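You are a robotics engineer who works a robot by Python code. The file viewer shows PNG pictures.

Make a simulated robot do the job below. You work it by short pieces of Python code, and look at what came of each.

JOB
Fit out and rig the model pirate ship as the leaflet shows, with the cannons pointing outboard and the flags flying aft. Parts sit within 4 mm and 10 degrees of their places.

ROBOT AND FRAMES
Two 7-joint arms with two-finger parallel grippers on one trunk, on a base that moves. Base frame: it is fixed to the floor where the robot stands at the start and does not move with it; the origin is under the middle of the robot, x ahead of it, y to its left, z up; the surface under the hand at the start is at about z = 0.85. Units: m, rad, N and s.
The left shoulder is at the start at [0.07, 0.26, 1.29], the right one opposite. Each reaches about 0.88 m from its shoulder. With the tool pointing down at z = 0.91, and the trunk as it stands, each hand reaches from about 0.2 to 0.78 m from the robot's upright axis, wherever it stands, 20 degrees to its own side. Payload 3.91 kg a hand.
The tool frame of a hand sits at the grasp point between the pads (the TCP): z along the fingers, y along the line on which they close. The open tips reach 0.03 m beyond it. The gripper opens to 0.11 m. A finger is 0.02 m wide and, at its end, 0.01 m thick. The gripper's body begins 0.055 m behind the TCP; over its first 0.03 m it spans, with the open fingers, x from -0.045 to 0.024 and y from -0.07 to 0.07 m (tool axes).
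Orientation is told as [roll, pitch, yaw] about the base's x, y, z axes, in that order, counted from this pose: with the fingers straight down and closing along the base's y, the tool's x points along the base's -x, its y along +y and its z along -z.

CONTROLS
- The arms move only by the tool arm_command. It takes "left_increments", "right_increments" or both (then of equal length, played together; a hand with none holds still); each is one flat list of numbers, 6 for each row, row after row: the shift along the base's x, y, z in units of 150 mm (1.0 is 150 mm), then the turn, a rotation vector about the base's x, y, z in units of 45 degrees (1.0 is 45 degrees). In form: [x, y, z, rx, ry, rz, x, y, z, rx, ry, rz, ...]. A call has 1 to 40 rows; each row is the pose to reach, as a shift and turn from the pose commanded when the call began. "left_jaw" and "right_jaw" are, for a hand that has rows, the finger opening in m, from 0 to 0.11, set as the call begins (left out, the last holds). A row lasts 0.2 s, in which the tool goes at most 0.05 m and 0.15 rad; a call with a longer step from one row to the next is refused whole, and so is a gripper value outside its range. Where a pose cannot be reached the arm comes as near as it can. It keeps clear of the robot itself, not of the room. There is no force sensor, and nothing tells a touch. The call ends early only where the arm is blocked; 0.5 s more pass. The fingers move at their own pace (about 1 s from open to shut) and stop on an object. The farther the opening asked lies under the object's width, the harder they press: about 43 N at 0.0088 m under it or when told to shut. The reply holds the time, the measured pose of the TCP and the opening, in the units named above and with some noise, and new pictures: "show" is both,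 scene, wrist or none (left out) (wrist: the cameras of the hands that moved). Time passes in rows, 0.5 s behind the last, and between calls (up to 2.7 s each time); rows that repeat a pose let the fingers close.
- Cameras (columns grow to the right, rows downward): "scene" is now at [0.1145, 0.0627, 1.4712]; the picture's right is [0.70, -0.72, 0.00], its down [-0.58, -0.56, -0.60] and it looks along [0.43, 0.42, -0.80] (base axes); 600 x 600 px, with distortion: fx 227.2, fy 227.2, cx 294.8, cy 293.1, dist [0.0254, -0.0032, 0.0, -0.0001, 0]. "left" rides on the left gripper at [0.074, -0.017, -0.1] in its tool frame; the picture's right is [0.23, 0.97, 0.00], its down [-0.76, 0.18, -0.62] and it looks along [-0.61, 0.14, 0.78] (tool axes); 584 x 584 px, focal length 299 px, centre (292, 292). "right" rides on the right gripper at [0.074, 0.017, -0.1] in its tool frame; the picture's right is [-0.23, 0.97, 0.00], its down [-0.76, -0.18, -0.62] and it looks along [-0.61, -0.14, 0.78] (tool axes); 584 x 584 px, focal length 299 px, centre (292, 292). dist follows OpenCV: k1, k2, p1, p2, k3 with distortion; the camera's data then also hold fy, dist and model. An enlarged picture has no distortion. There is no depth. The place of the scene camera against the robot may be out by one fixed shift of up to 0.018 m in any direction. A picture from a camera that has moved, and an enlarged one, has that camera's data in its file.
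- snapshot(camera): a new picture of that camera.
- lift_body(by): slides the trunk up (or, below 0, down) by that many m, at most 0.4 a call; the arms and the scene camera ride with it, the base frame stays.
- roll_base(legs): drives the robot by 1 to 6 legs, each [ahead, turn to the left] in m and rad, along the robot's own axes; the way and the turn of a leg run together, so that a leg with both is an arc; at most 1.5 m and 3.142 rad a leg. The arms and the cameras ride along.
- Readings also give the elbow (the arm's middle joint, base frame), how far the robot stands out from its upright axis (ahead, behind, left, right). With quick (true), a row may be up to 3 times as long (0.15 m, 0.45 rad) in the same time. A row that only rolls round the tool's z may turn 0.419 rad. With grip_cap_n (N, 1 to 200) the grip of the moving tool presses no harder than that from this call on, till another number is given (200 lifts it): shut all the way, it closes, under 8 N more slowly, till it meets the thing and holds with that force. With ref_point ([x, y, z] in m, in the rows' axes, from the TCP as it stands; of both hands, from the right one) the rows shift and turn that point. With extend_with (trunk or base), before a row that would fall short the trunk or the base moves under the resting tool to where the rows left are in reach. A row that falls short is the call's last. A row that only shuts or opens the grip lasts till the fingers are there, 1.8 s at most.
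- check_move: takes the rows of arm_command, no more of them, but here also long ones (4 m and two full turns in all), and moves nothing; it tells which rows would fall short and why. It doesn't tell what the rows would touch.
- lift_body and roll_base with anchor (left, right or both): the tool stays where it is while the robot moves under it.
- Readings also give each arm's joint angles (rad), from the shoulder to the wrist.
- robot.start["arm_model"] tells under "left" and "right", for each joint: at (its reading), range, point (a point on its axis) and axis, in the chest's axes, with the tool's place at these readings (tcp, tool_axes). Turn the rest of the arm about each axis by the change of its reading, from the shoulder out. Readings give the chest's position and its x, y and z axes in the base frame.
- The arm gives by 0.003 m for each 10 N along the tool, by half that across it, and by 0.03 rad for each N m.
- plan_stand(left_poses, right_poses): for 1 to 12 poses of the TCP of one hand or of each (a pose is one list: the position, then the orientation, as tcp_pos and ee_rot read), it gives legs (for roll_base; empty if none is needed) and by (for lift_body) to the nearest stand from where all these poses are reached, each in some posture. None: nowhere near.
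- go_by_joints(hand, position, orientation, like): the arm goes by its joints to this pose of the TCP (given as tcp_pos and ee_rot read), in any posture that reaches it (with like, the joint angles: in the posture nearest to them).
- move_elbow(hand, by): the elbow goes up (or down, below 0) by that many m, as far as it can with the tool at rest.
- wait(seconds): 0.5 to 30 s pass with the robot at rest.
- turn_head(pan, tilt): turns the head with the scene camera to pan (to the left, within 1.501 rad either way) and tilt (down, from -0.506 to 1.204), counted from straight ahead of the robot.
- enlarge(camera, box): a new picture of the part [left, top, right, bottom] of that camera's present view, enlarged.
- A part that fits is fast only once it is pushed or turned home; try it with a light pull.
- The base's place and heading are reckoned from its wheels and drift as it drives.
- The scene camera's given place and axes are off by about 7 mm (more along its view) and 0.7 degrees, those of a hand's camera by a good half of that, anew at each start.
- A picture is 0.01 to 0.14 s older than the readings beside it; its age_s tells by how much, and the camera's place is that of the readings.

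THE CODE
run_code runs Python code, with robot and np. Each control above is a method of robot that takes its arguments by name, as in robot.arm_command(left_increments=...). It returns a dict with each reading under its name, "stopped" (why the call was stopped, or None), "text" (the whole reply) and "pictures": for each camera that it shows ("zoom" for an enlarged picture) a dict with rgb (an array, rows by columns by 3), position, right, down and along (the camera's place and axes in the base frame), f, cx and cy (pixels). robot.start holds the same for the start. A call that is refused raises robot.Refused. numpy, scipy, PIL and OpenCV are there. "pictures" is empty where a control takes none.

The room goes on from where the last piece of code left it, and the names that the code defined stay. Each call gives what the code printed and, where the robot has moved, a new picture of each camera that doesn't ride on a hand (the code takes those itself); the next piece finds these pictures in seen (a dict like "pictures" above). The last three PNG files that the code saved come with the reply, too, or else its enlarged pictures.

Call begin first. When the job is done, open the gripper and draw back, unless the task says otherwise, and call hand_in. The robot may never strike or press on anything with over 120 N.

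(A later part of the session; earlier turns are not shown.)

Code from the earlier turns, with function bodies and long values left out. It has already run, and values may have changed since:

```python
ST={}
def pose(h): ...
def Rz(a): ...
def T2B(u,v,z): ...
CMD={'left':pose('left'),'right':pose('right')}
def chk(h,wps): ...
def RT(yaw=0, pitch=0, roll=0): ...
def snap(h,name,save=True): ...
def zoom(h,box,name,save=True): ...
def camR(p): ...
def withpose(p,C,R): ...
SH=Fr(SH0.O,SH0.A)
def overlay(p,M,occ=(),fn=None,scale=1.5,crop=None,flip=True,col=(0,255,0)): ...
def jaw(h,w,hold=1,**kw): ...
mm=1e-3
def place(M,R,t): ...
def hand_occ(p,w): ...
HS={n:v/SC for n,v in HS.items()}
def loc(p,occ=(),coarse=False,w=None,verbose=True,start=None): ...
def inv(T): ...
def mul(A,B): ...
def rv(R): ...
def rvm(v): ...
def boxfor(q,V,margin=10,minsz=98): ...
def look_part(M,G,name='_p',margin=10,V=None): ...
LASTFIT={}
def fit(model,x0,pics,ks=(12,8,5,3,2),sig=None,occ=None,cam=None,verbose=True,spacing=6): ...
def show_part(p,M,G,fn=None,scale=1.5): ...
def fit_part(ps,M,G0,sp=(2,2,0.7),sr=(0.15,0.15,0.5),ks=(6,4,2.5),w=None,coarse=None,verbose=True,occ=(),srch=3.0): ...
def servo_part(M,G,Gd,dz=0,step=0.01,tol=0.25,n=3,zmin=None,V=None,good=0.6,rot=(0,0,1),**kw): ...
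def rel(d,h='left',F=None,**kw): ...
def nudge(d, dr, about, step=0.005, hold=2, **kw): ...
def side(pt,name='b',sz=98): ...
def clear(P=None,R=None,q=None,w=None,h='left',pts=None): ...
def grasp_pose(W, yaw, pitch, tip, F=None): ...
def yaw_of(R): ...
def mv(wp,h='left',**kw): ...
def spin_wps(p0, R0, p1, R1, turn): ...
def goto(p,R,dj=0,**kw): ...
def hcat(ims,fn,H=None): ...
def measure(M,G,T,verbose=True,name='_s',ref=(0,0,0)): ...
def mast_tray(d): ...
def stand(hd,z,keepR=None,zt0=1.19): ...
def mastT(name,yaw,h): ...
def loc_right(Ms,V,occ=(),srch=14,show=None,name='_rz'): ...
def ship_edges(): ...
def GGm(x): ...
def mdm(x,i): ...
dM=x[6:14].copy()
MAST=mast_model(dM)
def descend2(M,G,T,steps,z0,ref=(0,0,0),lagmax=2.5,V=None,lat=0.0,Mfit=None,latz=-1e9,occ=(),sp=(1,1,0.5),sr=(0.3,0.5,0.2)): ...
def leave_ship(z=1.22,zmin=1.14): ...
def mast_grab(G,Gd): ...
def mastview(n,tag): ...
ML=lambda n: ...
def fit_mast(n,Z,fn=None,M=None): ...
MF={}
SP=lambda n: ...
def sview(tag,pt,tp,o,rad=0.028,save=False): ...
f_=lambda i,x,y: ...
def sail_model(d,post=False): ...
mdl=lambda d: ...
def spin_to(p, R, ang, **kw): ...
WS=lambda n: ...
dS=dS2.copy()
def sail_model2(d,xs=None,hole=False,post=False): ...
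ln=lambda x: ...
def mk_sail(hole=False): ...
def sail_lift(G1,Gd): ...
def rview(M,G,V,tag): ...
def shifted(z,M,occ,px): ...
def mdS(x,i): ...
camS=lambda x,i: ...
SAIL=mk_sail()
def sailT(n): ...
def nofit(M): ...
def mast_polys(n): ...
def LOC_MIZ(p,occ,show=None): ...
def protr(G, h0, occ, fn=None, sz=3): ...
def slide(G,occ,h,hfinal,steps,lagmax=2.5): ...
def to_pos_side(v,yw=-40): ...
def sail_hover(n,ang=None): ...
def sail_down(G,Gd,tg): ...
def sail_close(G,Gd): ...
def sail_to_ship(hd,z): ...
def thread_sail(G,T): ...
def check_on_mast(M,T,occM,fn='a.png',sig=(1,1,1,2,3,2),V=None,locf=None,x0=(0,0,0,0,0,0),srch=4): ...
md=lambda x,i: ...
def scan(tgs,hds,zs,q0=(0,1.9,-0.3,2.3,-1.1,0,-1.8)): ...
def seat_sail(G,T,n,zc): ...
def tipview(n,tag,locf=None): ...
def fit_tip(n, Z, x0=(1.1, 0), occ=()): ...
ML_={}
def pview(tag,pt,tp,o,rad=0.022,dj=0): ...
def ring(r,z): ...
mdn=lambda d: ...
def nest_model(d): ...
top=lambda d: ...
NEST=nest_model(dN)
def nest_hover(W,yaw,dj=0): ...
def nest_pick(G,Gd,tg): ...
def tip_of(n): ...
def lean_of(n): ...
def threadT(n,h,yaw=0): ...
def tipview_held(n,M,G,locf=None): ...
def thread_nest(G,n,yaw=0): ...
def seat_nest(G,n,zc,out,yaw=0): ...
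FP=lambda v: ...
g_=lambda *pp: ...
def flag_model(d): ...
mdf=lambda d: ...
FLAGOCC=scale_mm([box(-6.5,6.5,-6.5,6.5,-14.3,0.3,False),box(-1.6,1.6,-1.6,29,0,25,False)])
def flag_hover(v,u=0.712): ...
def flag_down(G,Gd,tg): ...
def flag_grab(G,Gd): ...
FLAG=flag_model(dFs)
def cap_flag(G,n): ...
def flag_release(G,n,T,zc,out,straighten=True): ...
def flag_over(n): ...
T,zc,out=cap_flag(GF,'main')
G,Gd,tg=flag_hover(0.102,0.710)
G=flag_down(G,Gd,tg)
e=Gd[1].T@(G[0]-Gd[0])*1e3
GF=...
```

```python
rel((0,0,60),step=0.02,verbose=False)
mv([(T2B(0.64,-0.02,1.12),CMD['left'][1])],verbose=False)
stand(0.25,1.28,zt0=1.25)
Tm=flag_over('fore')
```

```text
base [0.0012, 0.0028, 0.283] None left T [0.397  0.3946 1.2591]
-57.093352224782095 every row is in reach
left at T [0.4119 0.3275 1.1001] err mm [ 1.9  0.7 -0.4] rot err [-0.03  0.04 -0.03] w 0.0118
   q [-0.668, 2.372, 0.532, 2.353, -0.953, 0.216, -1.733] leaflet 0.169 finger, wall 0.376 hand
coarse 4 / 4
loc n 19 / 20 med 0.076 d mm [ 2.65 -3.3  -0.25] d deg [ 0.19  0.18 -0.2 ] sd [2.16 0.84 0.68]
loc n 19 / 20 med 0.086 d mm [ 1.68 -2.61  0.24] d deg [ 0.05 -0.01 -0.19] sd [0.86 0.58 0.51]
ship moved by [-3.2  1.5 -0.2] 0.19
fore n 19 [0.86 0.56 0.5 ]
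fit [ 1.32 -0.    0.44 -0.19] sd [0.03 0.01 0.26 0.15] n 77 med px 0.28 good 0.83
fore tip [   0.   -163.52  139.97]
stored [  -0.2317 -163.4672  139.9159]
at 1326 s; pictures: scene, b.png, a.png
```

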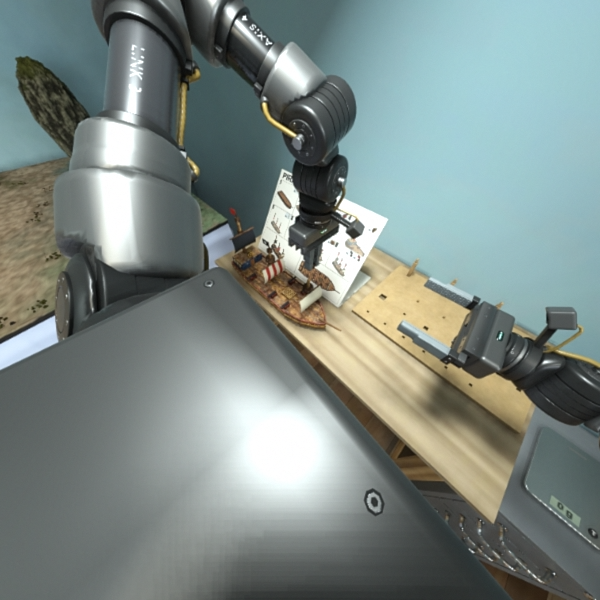

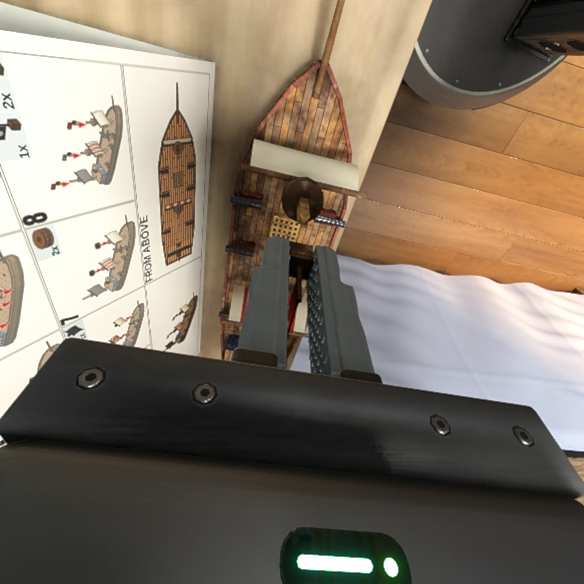

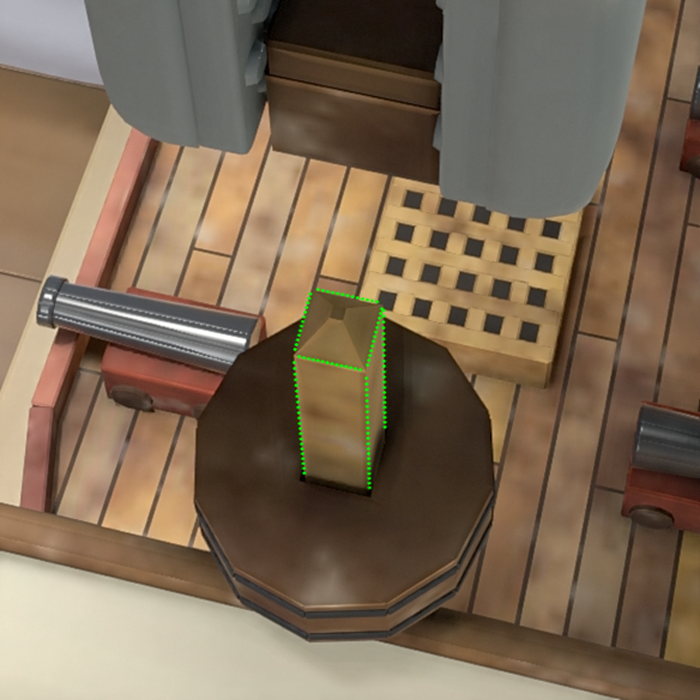

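```python
T,zc,out=cap_flag(GF,'fore')
```

```text
pos err [ 4.4  -2.56 40.26] rot [ 0.08  0.08 -0.32] n 20 sd [0.86 0.58 0.52] d [ 0.2 -0.3 -0.2] w 0.0118
fore n 33 [0.73 0.37 0.37]
fit [ 1.27 -0.05  0.26 -0.24] sd [0.03 0.01 0.21 0.14] n 76 med px 0.29 good 0.92
fore tip [  -0.13 -163.37  139.92]
tip shift [ 0.1049  0.097  -0.0038]
  pos err [-1.93  0.06 10.26] rot [0.1  0.04 0.23] n 33 sd [0.73 0.37 0.37] d [-0.9  1.4 -0.2] w 0.0118
  pos err [-0.34  0.17  0.87] rot [-0.01  0.01  0.21] n 33 sd [0.7  0.35 0.37] d [-1.6  0.1  1.3] w 0.0118
  cmd z 2.4 pos [0.12 0.03 2.16] rot [ 0.1 -0.   0.2] lag -0.21 n 37 slip [ 0.   0.  -0.   0.2 -0.   0. ] 0.82
  cmd z 0.4 pos [0.24 0.48 0.75] rot [-0.  -0.1  0.2] lag 0.38 n 34 slip [ 0.  -0.   0.   0.2 -0.   0. ] 0.81
  cmd z -1.6 pos [ 0.39  0.2  -0.85] rot [0.  0.  0.2] lag 0.78 n 33 slip [-0.   0.  -0.   0.1 -0.   0. ] 0.81
  cmd z -3.6 pos [ 0.7  -1.1  -3.53] rot [0.2 0.1 0.2] lag 0.09 n 34 slip [ 0.   0.  -0.1  0.1 -0.   0. ] 0.80
  cmd z -5.6 pos [ 0.09 -0.09 -5.8 ] rot [0.1 0.1 0.2] lag -0.17 n 37 slip [-0.   0.  -0.   0.1 -0.   0. ] 0.81
  cmd z -7.6 pos [ 0.37 -0.08 -7.69] rot [0.  0.1 0.2] lag -0.06 n 36 slip [ 0.  -0.   0.   0.  -0.1 -0. ] 0.81
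  cmd z -9.6 pos [ 0.63 -0.13 -9.42] rot [0.1 0.1 0.2] lag 0.21 n 35 slip [ 0. -0.  0. -0. -0.  0.] 0.79
  cmd z -11.6 pos [ -0.09   0.37 -10.7 ] rot [0.1 0.  0.2] lag 0.92 n 36 slip [ 0.   0.  -0.  -0.1 -0.2 -0. ] 0.81
  cmd z -13.6 pos [ -0.76  -1.39 -10.89] rot [ 0.1 -0.1  0.2] lag 2.74 n 32 slip [ 0. -0.  0.  0. -0. -0.] 0.81
  blocked
at 1336 s; pictures: scene, b.png, a.png
```

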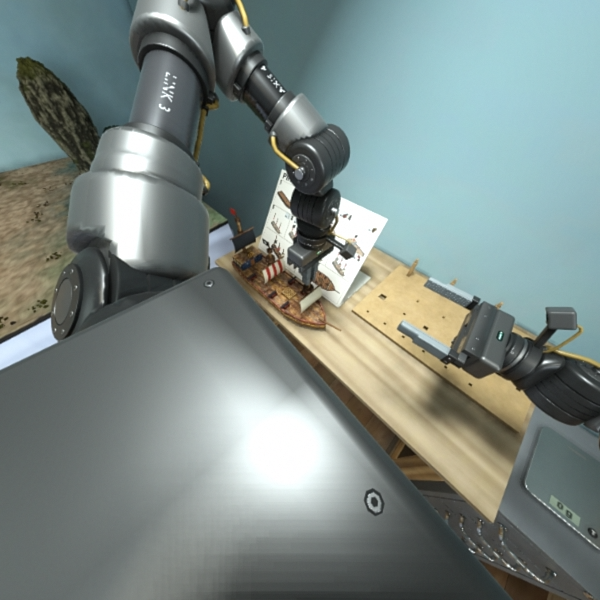

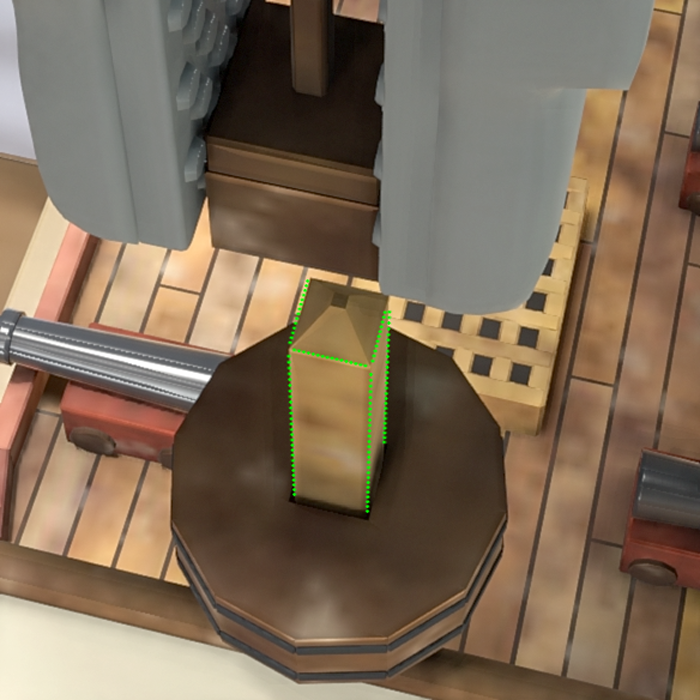

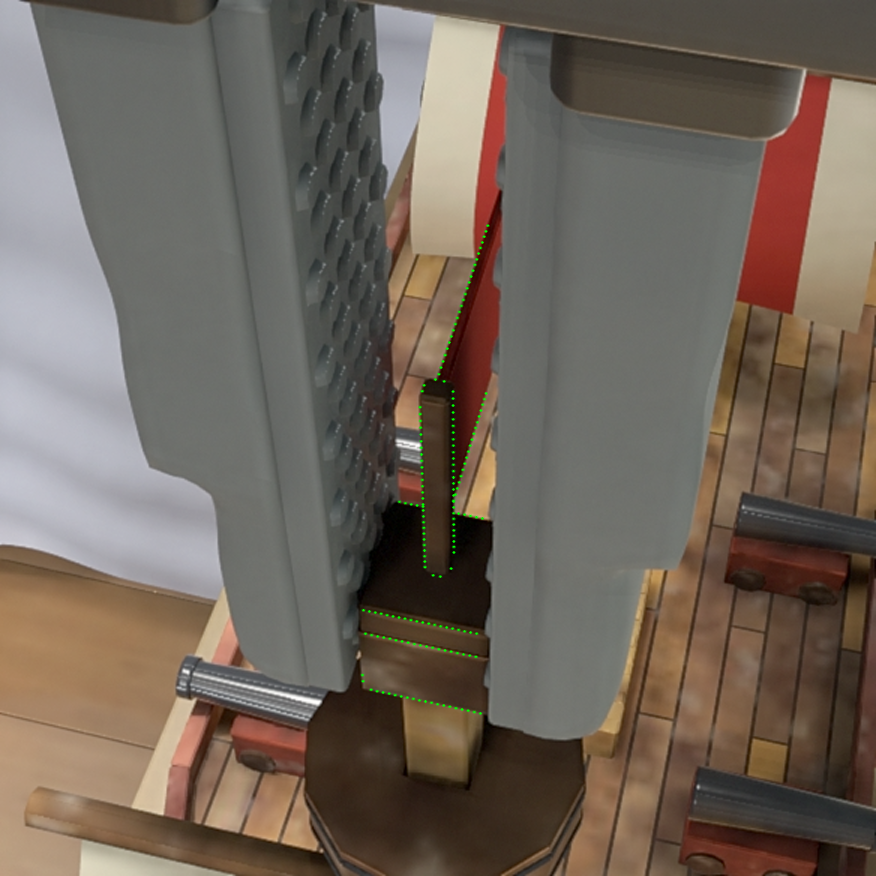

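```python
Tn=flag_release(GF,'fore',T,zc,out)
```

```text
pos err [-0.53 -3.69 -0.79] rot [ 1.43 -0.06  0.2 ] n 33 sd [0.65 0.31 0.34] d [-0.5  1.  -0.1] w 0.0118
  pos err [ 0.08 -1.27 -0.8 ] rot [-0.07 -0.2   0.21] n 36 sd [0.64 0.29 0.3 ] d [-1.8  1.   0.1] w 0.0118
n 23
fit [-0.31 -2.16  0.01 -5.51 -0.08  0.1 ] sd [0.02 0.07 0.16 0.1  0.04 0.04] n 274 med px 0.29 good 0.86
at 1343 s; pictures: scene, a.png
```

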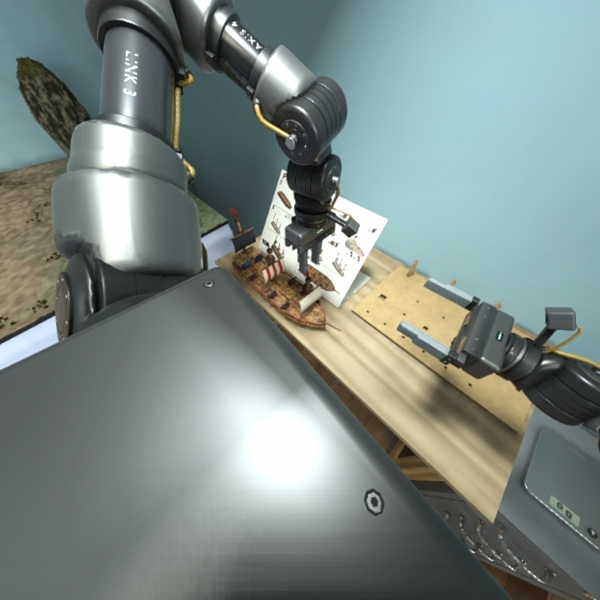

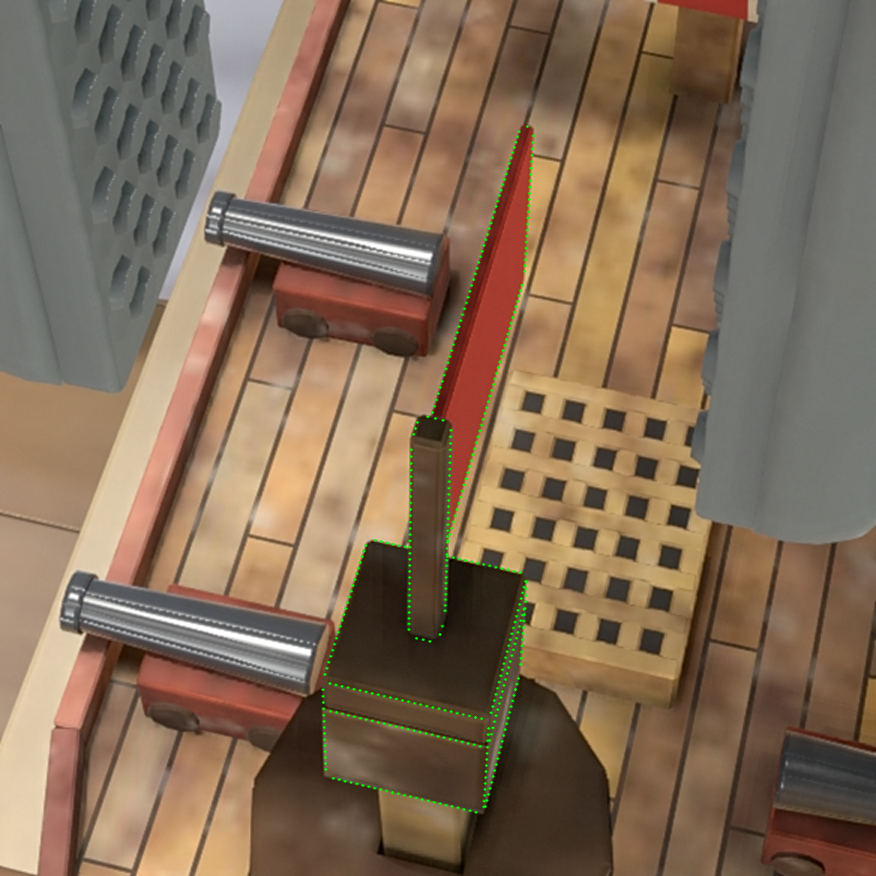

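```python
mv([(SH.w([0,-0.16,0.25]),CMD['left'][1])],verbose=False)
mv(spin_wps(*CMD['left'],SH.w([0,-0.16,0.25]),SH.rot(180,-10),90),hold=2,jaw=0.08)
FIN={}
def final_view(n):
    p=snap('left','_s',save=False); q=loc(p,coarse=True,verbose=False); q=loc(p,start=q,verbose=False)
    z0=MF[n][0]; V=np.array([z0+[0,-0.02,0.09],z0+[0,0.03,0.185]])
    z=zoom('left',boxfor(q,V,12),'_f',save=False); z=withpose(z,q['position'],camR(q)); oc=hand_occ(z,ST['left_gripper_width']); print(n,'fix n',q['n'])
    c=np.array([HS[n][0],HS[n][1],z0[2]]); allM=[]
    parts=[('flag',FLAG,(c+[0,0,(dM[7]+3.2)*mm],np.eye(3)),[0,-2.5,0,-4,0,0],[0.5,3,0.3,4,0.5,1])]
    if n!='miz': parts.append(('nest',NEST[:1]+NEST[2:],(c+[0,0,(dM[1]+dM[3]+dS[1]+12)*mm],np.eye(3)),[0,-2.7,0,2.5,0,0],[0.5,3,0.3,2,0.5,1]))
    parts.append(('sail',SAIL[:2],(c+[0,0,(dM[1]+dM[3]+dS[1])*mm],Rz(np.pi/2)),[0,-2.3,0,3,0,0],[0.5,3,0.3,2,0.5,1]))
    occl=list(oc)+nofit(place(MAST[2:3],ML_[n][1],ML_[n][0]))
    for nm,M,T0,x0,sg in parts:
        md=lambda x,i:place(M,rvm(x[3:6])@T0[1],T0[0]+np.array(x[:3])*mm)
        oo=occl if nm!='flag' else oc
        x=fit(md,x0,[z],ks=(12,8,5,3,2),sig=sg,occ=lambda x,i:oo,verbose=False); print('  ',nm,np.round(x,2),'good',round(LASTFIT['good'],2)); allM+=md(x,0); occl=occl+nofit(md(x,0))
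    FIN[n]=overlay(z,allM,oc,scale=1.1)
final_view('fore'); snap('left','b')
mv([(SH.w([0,0,0.25]),SH.rot(180,-10))],hold=2); final_view('main'); snap('left','c')
mv([(SH.w([0,0.02,0.28]),SH.rot(180,-10)),(SH.w([0,0.15,0.28]),SH.rot(180,-10))],hold=2); final_view('miz')
hcat([FIN[n] for n in ('fore','main','miz')],'a.png',640)
```

```text
left at T [0.4091 0.332  1.1356] err mm [ 1.  -0.8 -0.6] rot err [ 0.06 -0.03  0.19] w 0.0799
   q [-0.641, 2.368, 0.592, 2.222, -1.068, 0.52, -0.274] leaflet 0.158 hand, wall 0.317 hand
fore fix n 151
   flag [-0.64 -2.01 -0.04 -6.8  -0.09  0.54] good 0.87
   nest [ 0.21 -2.82  0.67  1.77  1.8  -0.08] good 0.54
   sail [-0.24 -2.7   0.04  3.05  0.13  0.01] good 1.0
left at T [0.404  0.4952 1.1359] err mm [-1.1  2.4 -0.3] rot err [-0.    0.03  0.09] w 0.0799
   q [-0.401, 2.201, 0.164, 1.963, -1.201, 0.529, -0.866] leaflet 0.159 hand, wall 0.322 hand
main fix n 231
   flag [ 0.32 -3.11  0.89 -2.04  0.2   0.05] good 0.9
   nest [ 0.29 -3.18  0.21  2.39  0.45  0.13] good 0.78
   sail [ 0.03 -2.63  0.03  1.71 -0.07  0.06] good 0.71
left at T [0.4034 0.6424 1.1677] err mm [ 1.1 -0.4  1.5] rot err [0.11 0.03 0.07] w 0.0799
   q [-0.387, 2.265, -0.19, 1.484, -1.171, 0.728, -1.414] leaflet 0.179 hand, wall 0.322 hand
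miz fix n 177
   flag [-0.1  -2.34  0.31 -6.76 -0.28  0.37] good 0.88
   sail [ 0.58 -2.78  0.67  2.69 -1.65  0.1 ] good 0.84
at 1351 s; pictures: scene, b.png, c.png, a.png
```

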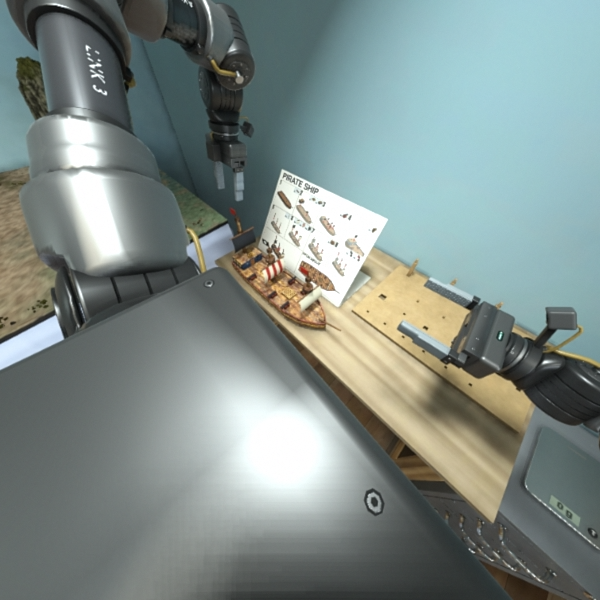

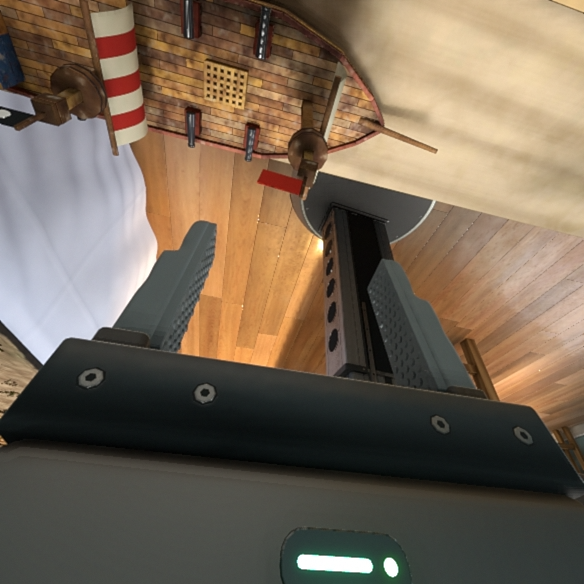

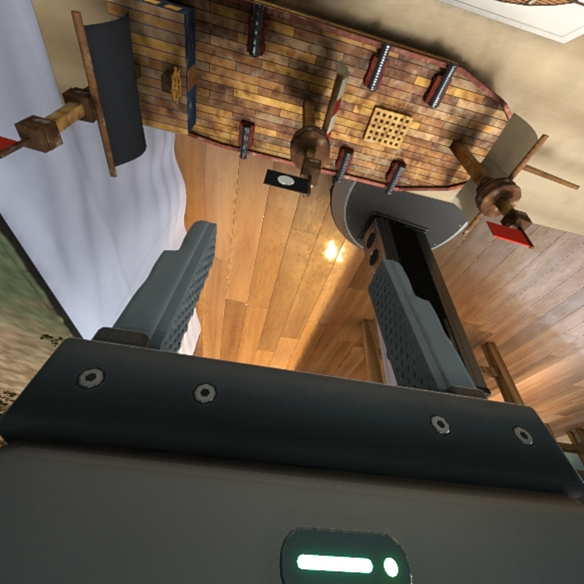

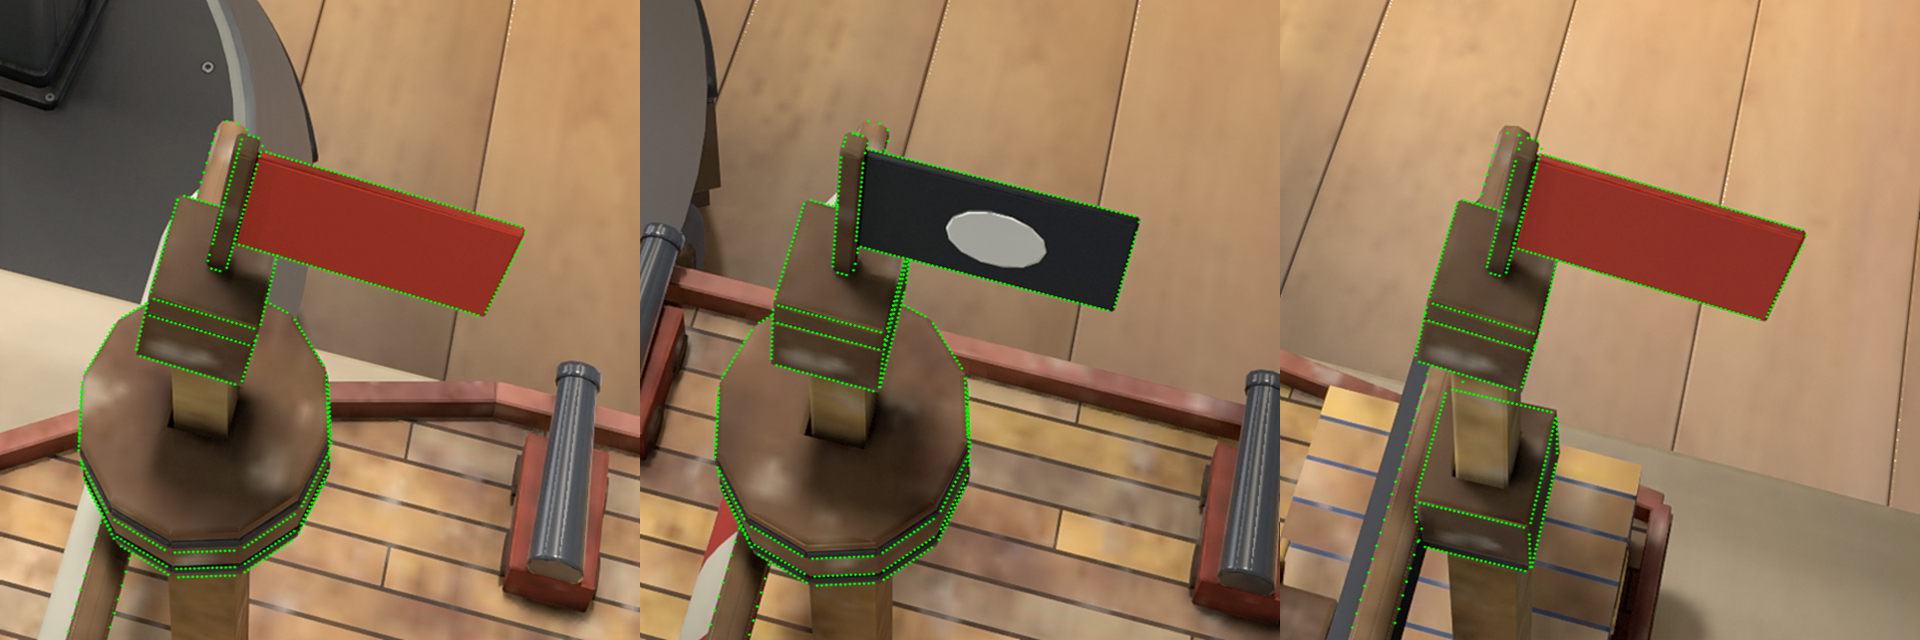

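```python
print({k:np.round(v*1e3,2) for k,v in HS.items() if k in('cab','miz','wheel')})
FLP={'fore':([-0.4,-2.05,0.4],-6.6),'main':([0.3,-3.15,0.7],-2.0),'miz':([-0.1,-2.3,0.5],-6.6)}
def flag_nom(n): return (np.array([HS[n][0],HS[n][1],MF[n][0][2]+(dM[7]+3.2)*mm]),np.eye(3))
def flag_regrasp_hover(n):
    T0=flag_nom(n); Ws=(T0[0]+np.array(FLP[n][0])*mm,rvm([FLP[n][1],0,0]))
    Wl=(SH.w(Ws[0]),SH.R); tg=grasp_pose(Wl,90,0,(0,-0.7,-9.0)); Wt=(SH.w(Ws[0]),SH.R@Ws[1]); Gd=mul(inv(tg),Wt)
    a=(yaw_of(tg[1])-yaw_of(CMD['left'][1])+180)%360-180
    P=CMD['left'][0]; zt=max(P[2],tg[0][2]+0.08)
    wp=[(np.r_[P[:2],zt],CMD['left'][1])]+spin_wps(np.r_[P[:2],zt],CMD['left'][1],np.r_[tg[0][:2],zt],tg[1],a)+[(tg[0]+[0,0,0.045],tg[1])]
    t=chk('left',wp+[tg]); print(a,t); assert 'every row' in t
    mv(wp,hold=2,jaw=0.032)
    G0=mul(inv(pose('left')),Wt)
    p=look_part(FLAG,G0,margin=14); G=fit_part(p,FLAG,G0,srch=6,sp=(5,5,0.7),sr=(0.7,0.3,1),ks=(8,5,3,2)); show_part(p,FLAG,G,'a.png')
    Wm=mul(pose('left'),G); print('offset',np.round(SH.R.T@(Wm[0]-Wt[0])*1e3,1),'rot',np.round(rv(Wt[1].T@Wm[1]),2),LASTFIT['score'],LASTFIT['good'])
    return G,Gd,tg
G,Gd,tg=flag_regrasp_hover('miz')
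```

```text
{'cab': array([  0.03, 136.02,   0.  ]), 'miz': array([ -0.25, 149.68,  31.98]), 'wheel': array([ -0.28, 116.67,  31.98])}
-90.0 every row is in reach
left at T [0.403  0.6402 1.1277] err mm [1.  0.8 0.7] rot err [0.11 0.12 0.01] w 0.0318
   q [-0.258, 2.26, -0.421, 1.681, -0.766, 0.585, -2.752] leaflet 0.176 finger, wall 0.385 hand
fit [-1.15  0.23  0.79  0.99 -0.21  0.05] sd [0.03 0.11 0.18 0.11 0.04 0.05] n 247 med px 0.3 good 0.89
offset [-1.2  0.3  0.8] rot [ 0.99 -0.21  0.05] 0.7547699213027954 0.8947368421052632
at 1357 s; pictures: scene, a.png
```

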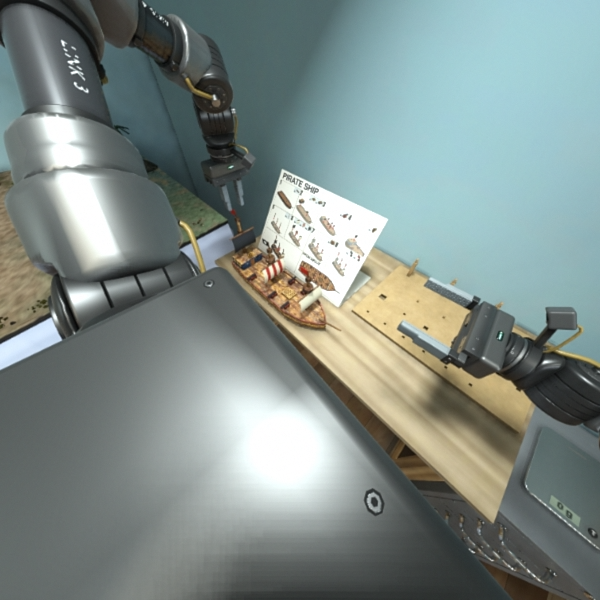

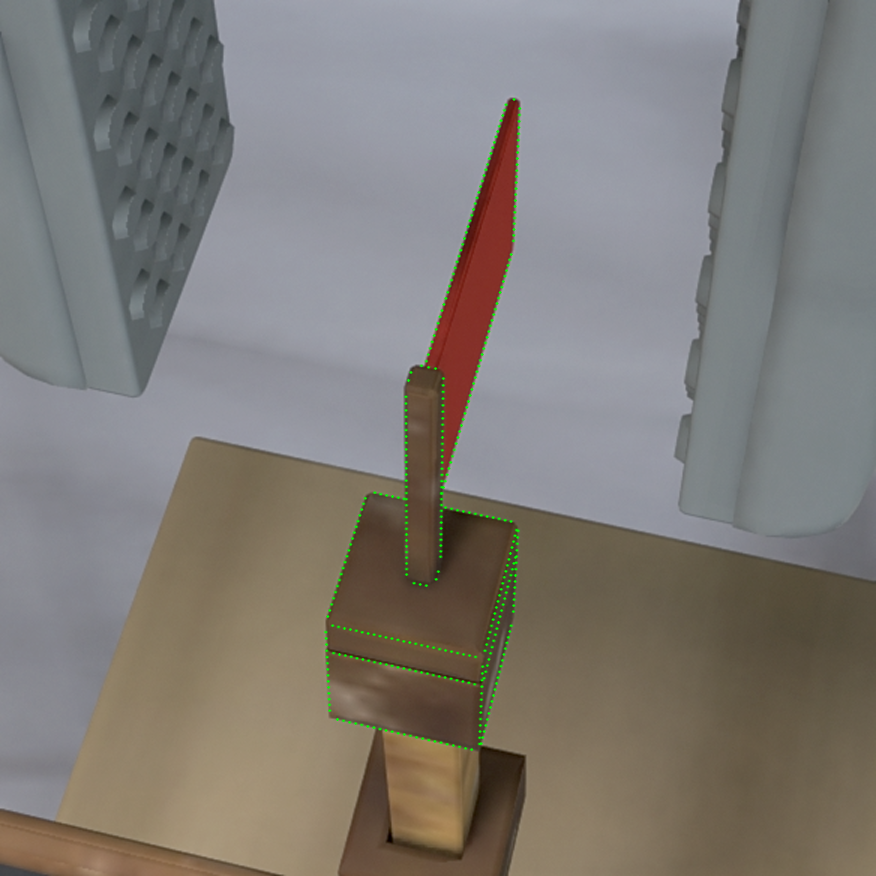

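```python
kwR=dict(sp=(2,2,0.7),sr=(0.7,0.3,0.7),ks=(6,4,2.5))
def rock(n,G,Gd,tg,ytarget=2.8):
    G,p=servo_part(FLAG,G,Gd,dz=0.012,n=1,zmin=tg[0][2]+0.008,rot=(0,0,1),**kwR)
    G,p=servo_part(FLAG,G,Gd,n=3,zmin=tg[0][2]-0.002,tol=0.6,rot=(0,0,0),step=0.005,**kwR)
    jaw('left',0.0,hold=7,grip_cap_n=12,verbose=False)
    p=look_part(FLAG,G); G=fit_part(p,FLAG,G,sp=(2,2,0.3),sr=(1,0.5,0.5),ks=(6,4,2.5))
    T0=flag_nom(n); ref=(0,0,-0.008)
    e,er,q=measure(FLAGOCC,G,T0,ref=ref); yc=e[1]; y0=e[1]; z0=e[2]
    for i in range(9):
        s=min(1.5,ytarget-e[1]+0.1)
        if ytarget-e[1]<0.35: break
        nudge([-0.5*e[0]*(abs(e[0])>0.5),s,-0.5*(e[2]-z0)*(abs(e[2]-z0)>0.4)],[0,0,0],G[0],step=0.001); yc+=s
        p=look_part(FLAG,G); G=fit_part(p,FLAG,G,sp=(1,1,0.1),sr=(1,0.3,0.3),ks=(5,3,2),srch=1.5,verbose=False)
        e,er,q=measure(FLAGOCC,G,T0,ref=ref,verbose=False); print('  cmd',round(yc,1),'pos',np.round(e,2),'rot',np.round(er,1),'n',q['n'])
        if yc-e[1]>1.6: print('  at the stop'); break
    return G,e
G,e=rock('miz',G,Gd,tg)
p=look_part(FLAG,G,margin=30); show_part(p,FLAG,G,'a.png');
```

```text
fit [ 1.04  0.65  0.43  0.91 -0.32  0.05] sd [0.02 0.1  0.13 0.11 0.04 0.04] n 283 med px 0.41 good 0.8
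  part err [1.04 0.65 0.43] [ 0.91 -0.32  0.05] tcp z 1.0935 cmd 1.0939
fit [-0.33  0.09 -0.36  0.85 -0.38 -0.01] sd [0.02 0.1  0.12 0.11 0.04 0.04] n 291 med px 0.47 good 0.83
  part err [-0.33  0.09 -0.36] [ 0.85 -0.38 -0.01] tcp z 1.0822 cmd 1.0823
fit [ 0.2   0.44 -0.11  0.5   0.47 -0.08] sd [0.04 0.15 0.2  0.14 0.07 0.1 ] n 152 med px 0.48 good 0.82
  pos err [ 0.64 -2.9   0.91] rot [-5.1   0.21 -0.19] n 89 sd [0.63 0.73 0.12] d [0.3 0.1 1. ] w 0.0119
  cmd -1.4 pos [ 0.73 -1.1   0.86] rot [-5.1  0.2 -0.2] n 86
  cmd 0.1 pos [-0.25  0.35  0.83] rot [-5.1  0.3 -0.2] n 86
  cmd 1.6 pos [-0.25  1.8   0.92] rot [-5.   0.2 -0.2] n 84
  cmd 2.7 pos [0.7  2.75 0.79] rot [-5.1  0.2 -0.2] n 83
at 1367 s; pictures: scene, a.png
```

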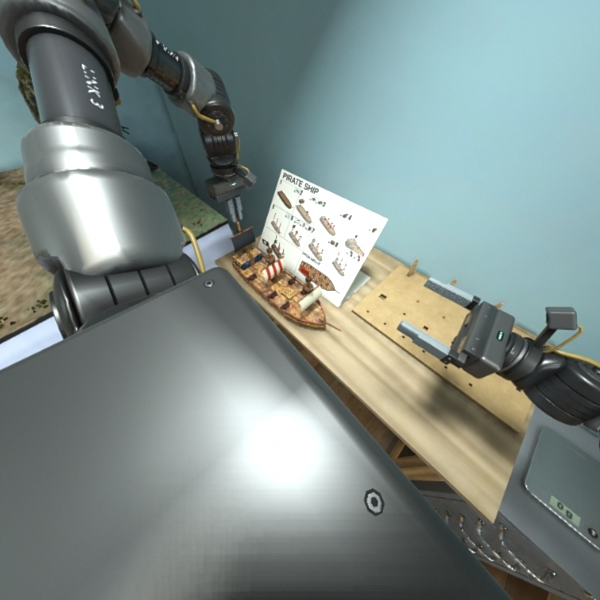

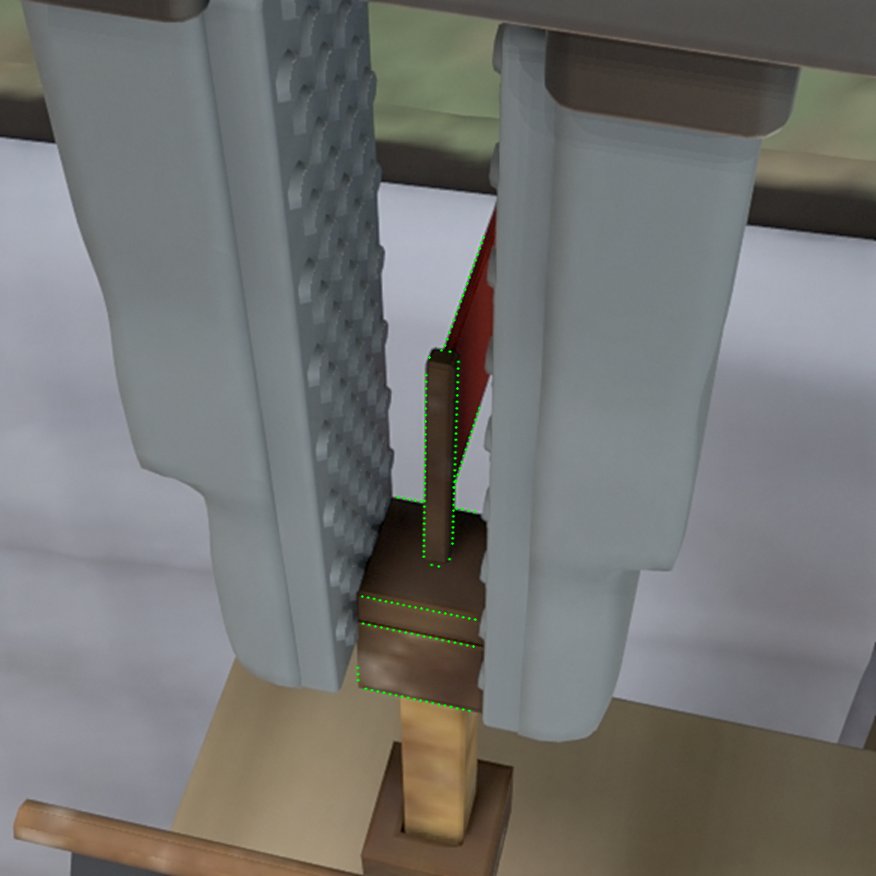

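```python
def rock_finish(n,G,extra=0.8):
    T0=flag_nom(n); ref=(0,0,-0.008)
    if extra:
        nudge([0,extra,0],[0,0,0],G[0],step=0.001); e,er,q=measure(FLAGOCC,G,T0,ref=ref)
    else: e,er,q=measure(FLAGOCC,G,T0,ref=ref)
    nudge([-e[0]*0.6,1.3-e[1],0],[0,0,0],G[0],step=0.001); e,er,q=measure(FLAGOCC,G,T0,ref=ref)
    jaw('left',0.032,hold=5,verbose=False); rel((0,0,50),step=0.008,hold=2,verbose=False)
    return check_on_mast(FLAG,T0,(),sig=(1,3,0.3,3,1,2),x0=(0,0,0.5,-6,0,0),srch=5)
x=rock_finish('miz',G)
robot.wait(seconds=15); x=check_on_mast(FLAG,flag_nom('miz'),(),sig=(1,3,0.3,3,1,2),x0=(0,0,0.5,-6,0,0),srch=5)
```

```text
pos err [-0.18  3.98  0.67] rot [-5.18  0.17 -0.18] n 82 sd [0.66 0.77 0.12] d [-0.3  0.2 -0.4] w 0.0119
  pos err [0.32 0.95 0.79] rot [-5.08  0.25 -0.23] n 86 sd [0.65 0.76 0.12] d [-0.7 -0.3 -0.8] w 0.0119
n 91
fit [ 0.17  0.87  0.89 -6.88 -0.01 -0.02] sd [0.02 0.07 0.16 0.11 0.04 0.04] n 262 med px 0.3 good 0.84
n 91
fit [ 0.18  0.79  0.95 -6.86 -0.01 -0.03] sd [0.02 0.08 0.17 0.11 0.04 0.04] n 262 med px 0.31 good 0.85
at 1387 s; pictures: scene, a.png
```

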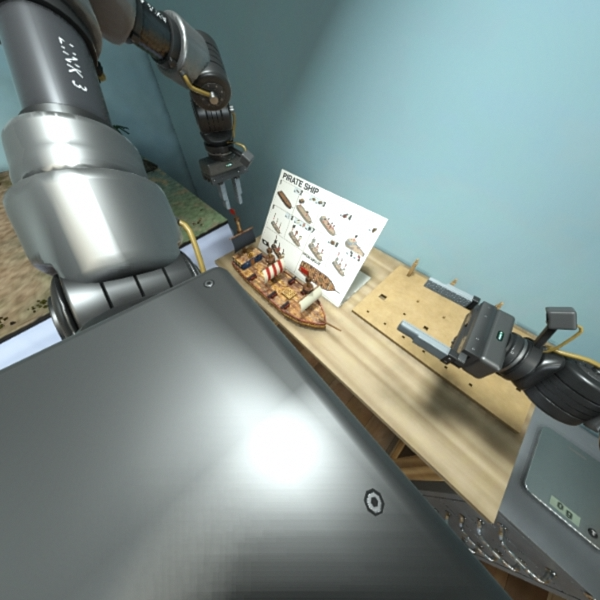

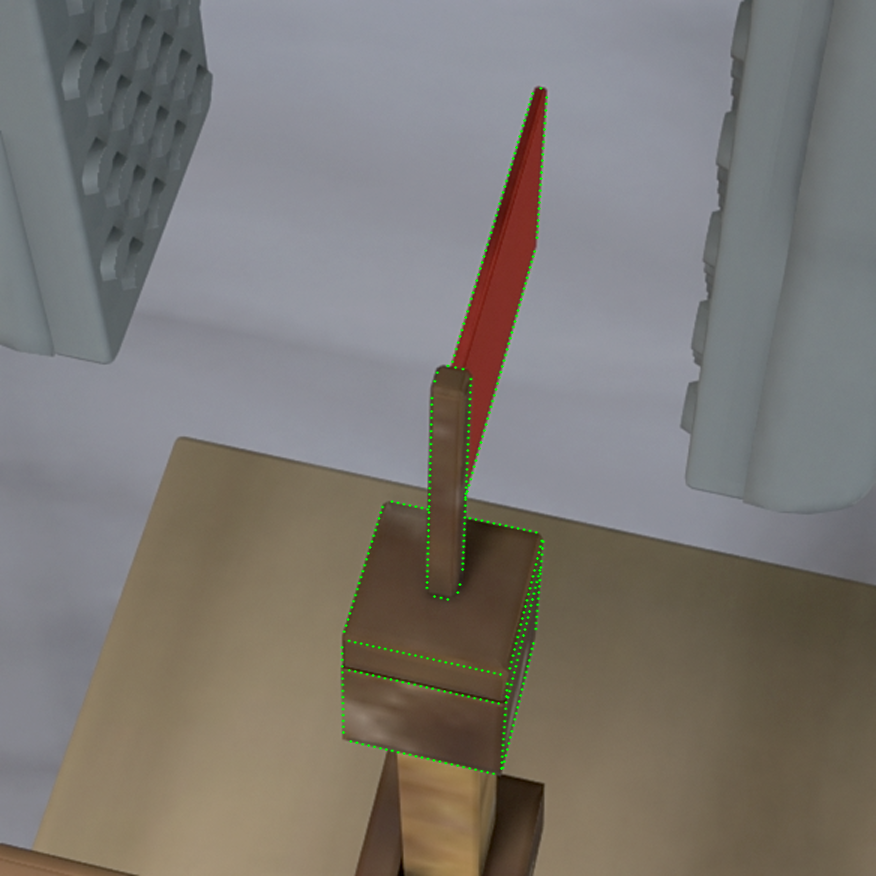

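```python
FLP['miz']=([0.15,0.7,0.8],-7.5)
def rock2(n,G,Gd,tg,rockaft=True,yend=-1.5):
    G,p=servo_part(FLAG,G,Gd,dz=0.012,n=1,zmin=tg[0][2]+0.008,rot=(0,0,1),**kwR)
    G,p=servo_part(FLAG,G,Gd,n=3,zmin=tg[0][2]-0.002,tol=0.6,rot=(0,0,0),step=0.005,**kwR)
    jaw('left',0.0,hold=7,grip_cap_n=12,verbose=False)
    p=look_part(FLAG,G); G=fit_part(p,FLAG,G,sp=(2,2,0.3),sr=(1,0.5,0.5),ks=(6,4,2.5))
    T0=flag_nom(n); ref=np.array([0,0,-0.008]); ab=G[0]+G[1]@ref
    e,er,q=measure(FLAGOCC,G,T0,ref=ref); zt=e[2]+0.6
    def step(dy,drx=0):
        nonlocal e,er
        nudge([-0.5*e[0]*(abs(e[0])>0.5),dy,-0.7*(e[2]-zt)*(abs(e[2]-zt)>0.35)],[drx,0,0],ab,step=0.001)
        e,er,q=measure(FLAGOCC,G,T0,ref=ref,verbose=False); print('  pos',np.round(e,2),'rot',np.round(er,1),'n',q['n'])
    # level the flag (this view reads 1 degree too high), while starting aft
    d=(1.2-er[0])
    for i in range(2): step(1.0 if rockaft else 0.3,d/2)
    if rockaft:
        for i in range(6):
            if 3.3-e[1]<0.45: break
            y=e[1]; s=min(1.5,3.3-e[1]); step(s)
    for i in range(6):
        if e[1]-yend<0.45: break
        step(-min(2.0,(e[1]-yend)*0.85))
    jaw('left',0.032,hold=5,verbose=False); rel((0,0,50),step=0.008,hold=2,verbose=False)
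    return check_on_mast(FLAG,T0,(),sig=(1,3,0.3,4,1,2),x0=(0,-1,0.7,-2,0,0),srch=5)
G,Gd,tg=flag_regrasp_hover('main')
assert LASTFIT['good']>0.7
x=rock2('main',G,Gd,tg)
```

```text
-0.028930841240821792 every row is in reach
left at T [0.4064 0.4908 1.0962] err mm [0.9 1.9 0.5] rot err [0.11 0.12 0.01] w 0.0316
   q [-0.346, 2.304, -0.155, 2.107, -0.74, 0.321, -2.302] leaflet 0.160 finger, wall 0.381 hand
fit [-0.72  1.2   0.13 -0.88 -0.01  0.21] sd [0.03 0.1  0.2  0.12 0.05 0.05] n 257 med px 0.3 good 0.84
offset [-0.7  1.2  0.1] rot [-0.88 -0.01  0.21] 0.7859212756156921 0.8365758754863813
fit [ 0.41  0.64 -0.99 -0.9   0.    0.27] sd [0.02 0.08 0.12 0.1  0.04 0.04] n 288 med px 0.45 good 0.81
  part err [ 0.41  0.64 -0.99] [-0.9   0.    0.27] tcp z 1.064 cmd 1.0623
fit [-0.39  0.37  0.81 -0.88  0.02  0.3 ] sd [0.02 0.08 0.11 0.1  0.04 0.04] n 297 med px 0.49 good 0.89
  part err [-0.39  0.37  0.81] [-0.88  0.02  0.3 ] tcp z 1.0494 cmd 1.0493
fit [ 0.35 -0.02 -0.13  0.48  0.17 -0.41] sd [0.04 0.14 0.21 0.13 0.07 0.1 ] n 145 med px 0.62 good 0.79
  pos err [ 0.41 -3.88  0.54] rot [-2.37  0.37  0.25] n 93 sd [0.39 0.23 0.09] d [0.5 0.8 0.1] w 0.0115
  pos [ 0.72 -2.58  1.43] rot [-0.5  0.1 -0.3] n 92
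  pos [ 0.77 -2.21  0.54] rot [ 1.2  0.3 -0.2] n 90
  pos [-0.34 -0.81  0.45] rot [ 1.1  0.2 -0.3] n 88
  pos [0.17 1.58 1.  ] rot [ 1.2  0.2 -0.2] n 90
  pos [0.51 3.17 1.56] rot [ 1.2  0.2 -0.2] n 89
  pos [0.64 0.71 1.09] rot [ 1.2  0.2 -0.3] n 89
  pos [ 0.19 -1.05  0.64] rot [ 1.1  0.1 -0.2] n 89
  pos [-0.29 -1.47  1.39] rot [ 1.1  0.2 -0.2] n 89
n 90
fit [ 0.06 -0.02  0.55 -6.41  0.05  0.04] sd [0.02 0.08 0.16 0.13 0.05 0.04] n 269 med px 0.44 good 0.76
at 1406 s; pictures: scene, a.png
```

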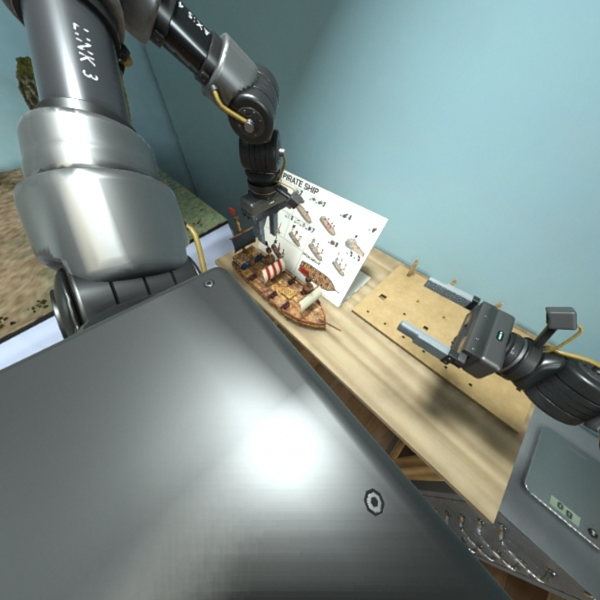

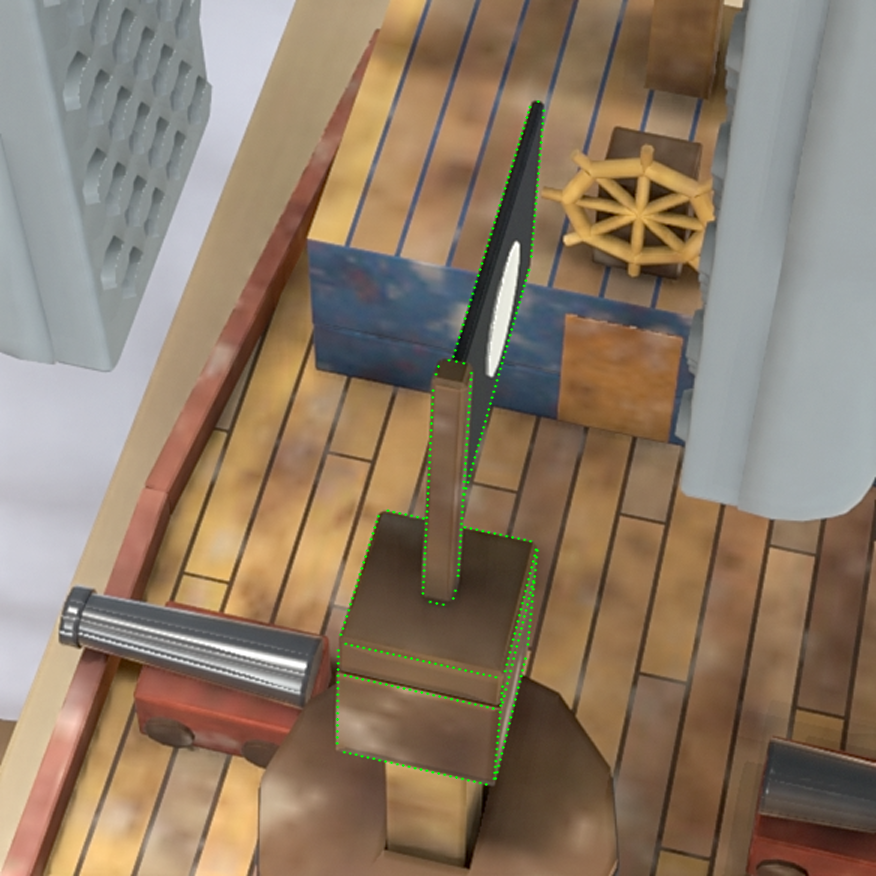

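```python
G,Gd,tg=flag_regrasp_hover('fore')
assert LASTFIT['good']>0.7
G,e=rock('fore',G,Gd,tg)
x=rock_finish('fore',G,extra=0.6)
```

```text
-0.19818181708976113 every row is in reach
left at T [0.4088 0.3293 1.0952] err mm [ 0.9 -0.8 -0.1] rot err [0.11 0.12 0.01] w 0.032
   q [-0.653, 2.377, 0.475, 2.356, -0.902, 0.202, -1.751] leaflet 0.160 finger, wall 0.379 hand
fit [ 0.1  -0.82  0.17  1.    0.02  0.16] sd [0.03 0.12 0.2  0.11 0.05 0.04] n 262 med px 0.33 good 0.85
offset [ 0.1 -0.8  0.3] rot [1.   0.02 0.16] 0.9086514711380005 0.8549618320610687
fit [ 0.48 -0.27  0.47  0.97 -0.13  0.15] sd [0.02 0.09 0.12 0.1  0.04 0.04] n 296 med px 0.42 good 0.81
  part err [ 0.48 -0.27  0.47] [ 0.97 -0.13  0.15] tcp z 1.0629 cmd 1.0626
fit [-0.34  0.4   0.02  1.03 -0.08  0.12] sd [0.02 0.08 0.1  0.1  0.04 0.04] n 291 med px 0.47 good 0.77
  part err [-0.34  0.4   0.02] [ 1.03 -0.08  0.12] tcp z 1.0509 cmd 1.0512
fit [ 0.28  0.25 -0.48  0.29  0.26 -0.19] sd [0.04 0.16 0.22 0.15 0.07 0.1 ] n 148 med px 0.44 good 0.78
  pos err [ 0.09 -3.28  0.54] rot [-4.96  0.28 -0.17] n 34 sd [0.66 0.31 0.34] d [ 0.2  0.1 -0.9] w 0.0119
  cmd -1.8 pos [-0.09 -1.37  0.77] rot [-5. -0.  0.] n 33
  cmd -0.3 pos [0.62 0.13 0.73] rot [-5.   0.2  0.1] n 35
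  cmd 1.2 pos [0.8  1.8  0.86] rot [-5.1 -0.2 -0.2] n 35
  cmd 2.3 pos [0.38 2.37 0.67] rot [-5.   0.2 -0. ] n 36
  cmd 2.8 pos [1.08 3.36 0.75] rot [-5.1 -0.1 -0.1] n 35
  pos err [0.44 4.07 0.6 ] rot [-5.08 -0.09 -0.11] n 35 sd [0.65 0.31 0.31] d [-0.8 -0.1  0.7] w 0.0119
  pos err [-0.74  1.25  0.7 ] rot [-5.12  0.02 -0.12] n 35 sd [0.65 0.31 0.31] d [-0.5  0.4  0.3] w 0.0119
n 20
fit [-0.29  1.04  0.45 -6.78 -0.09  0.03] sd [0.02 0.08 0.18 0.11 0.05 0.04] n 274 med px 0.43 good 0.79
at 1424 s; pictures: scene, a.png
```

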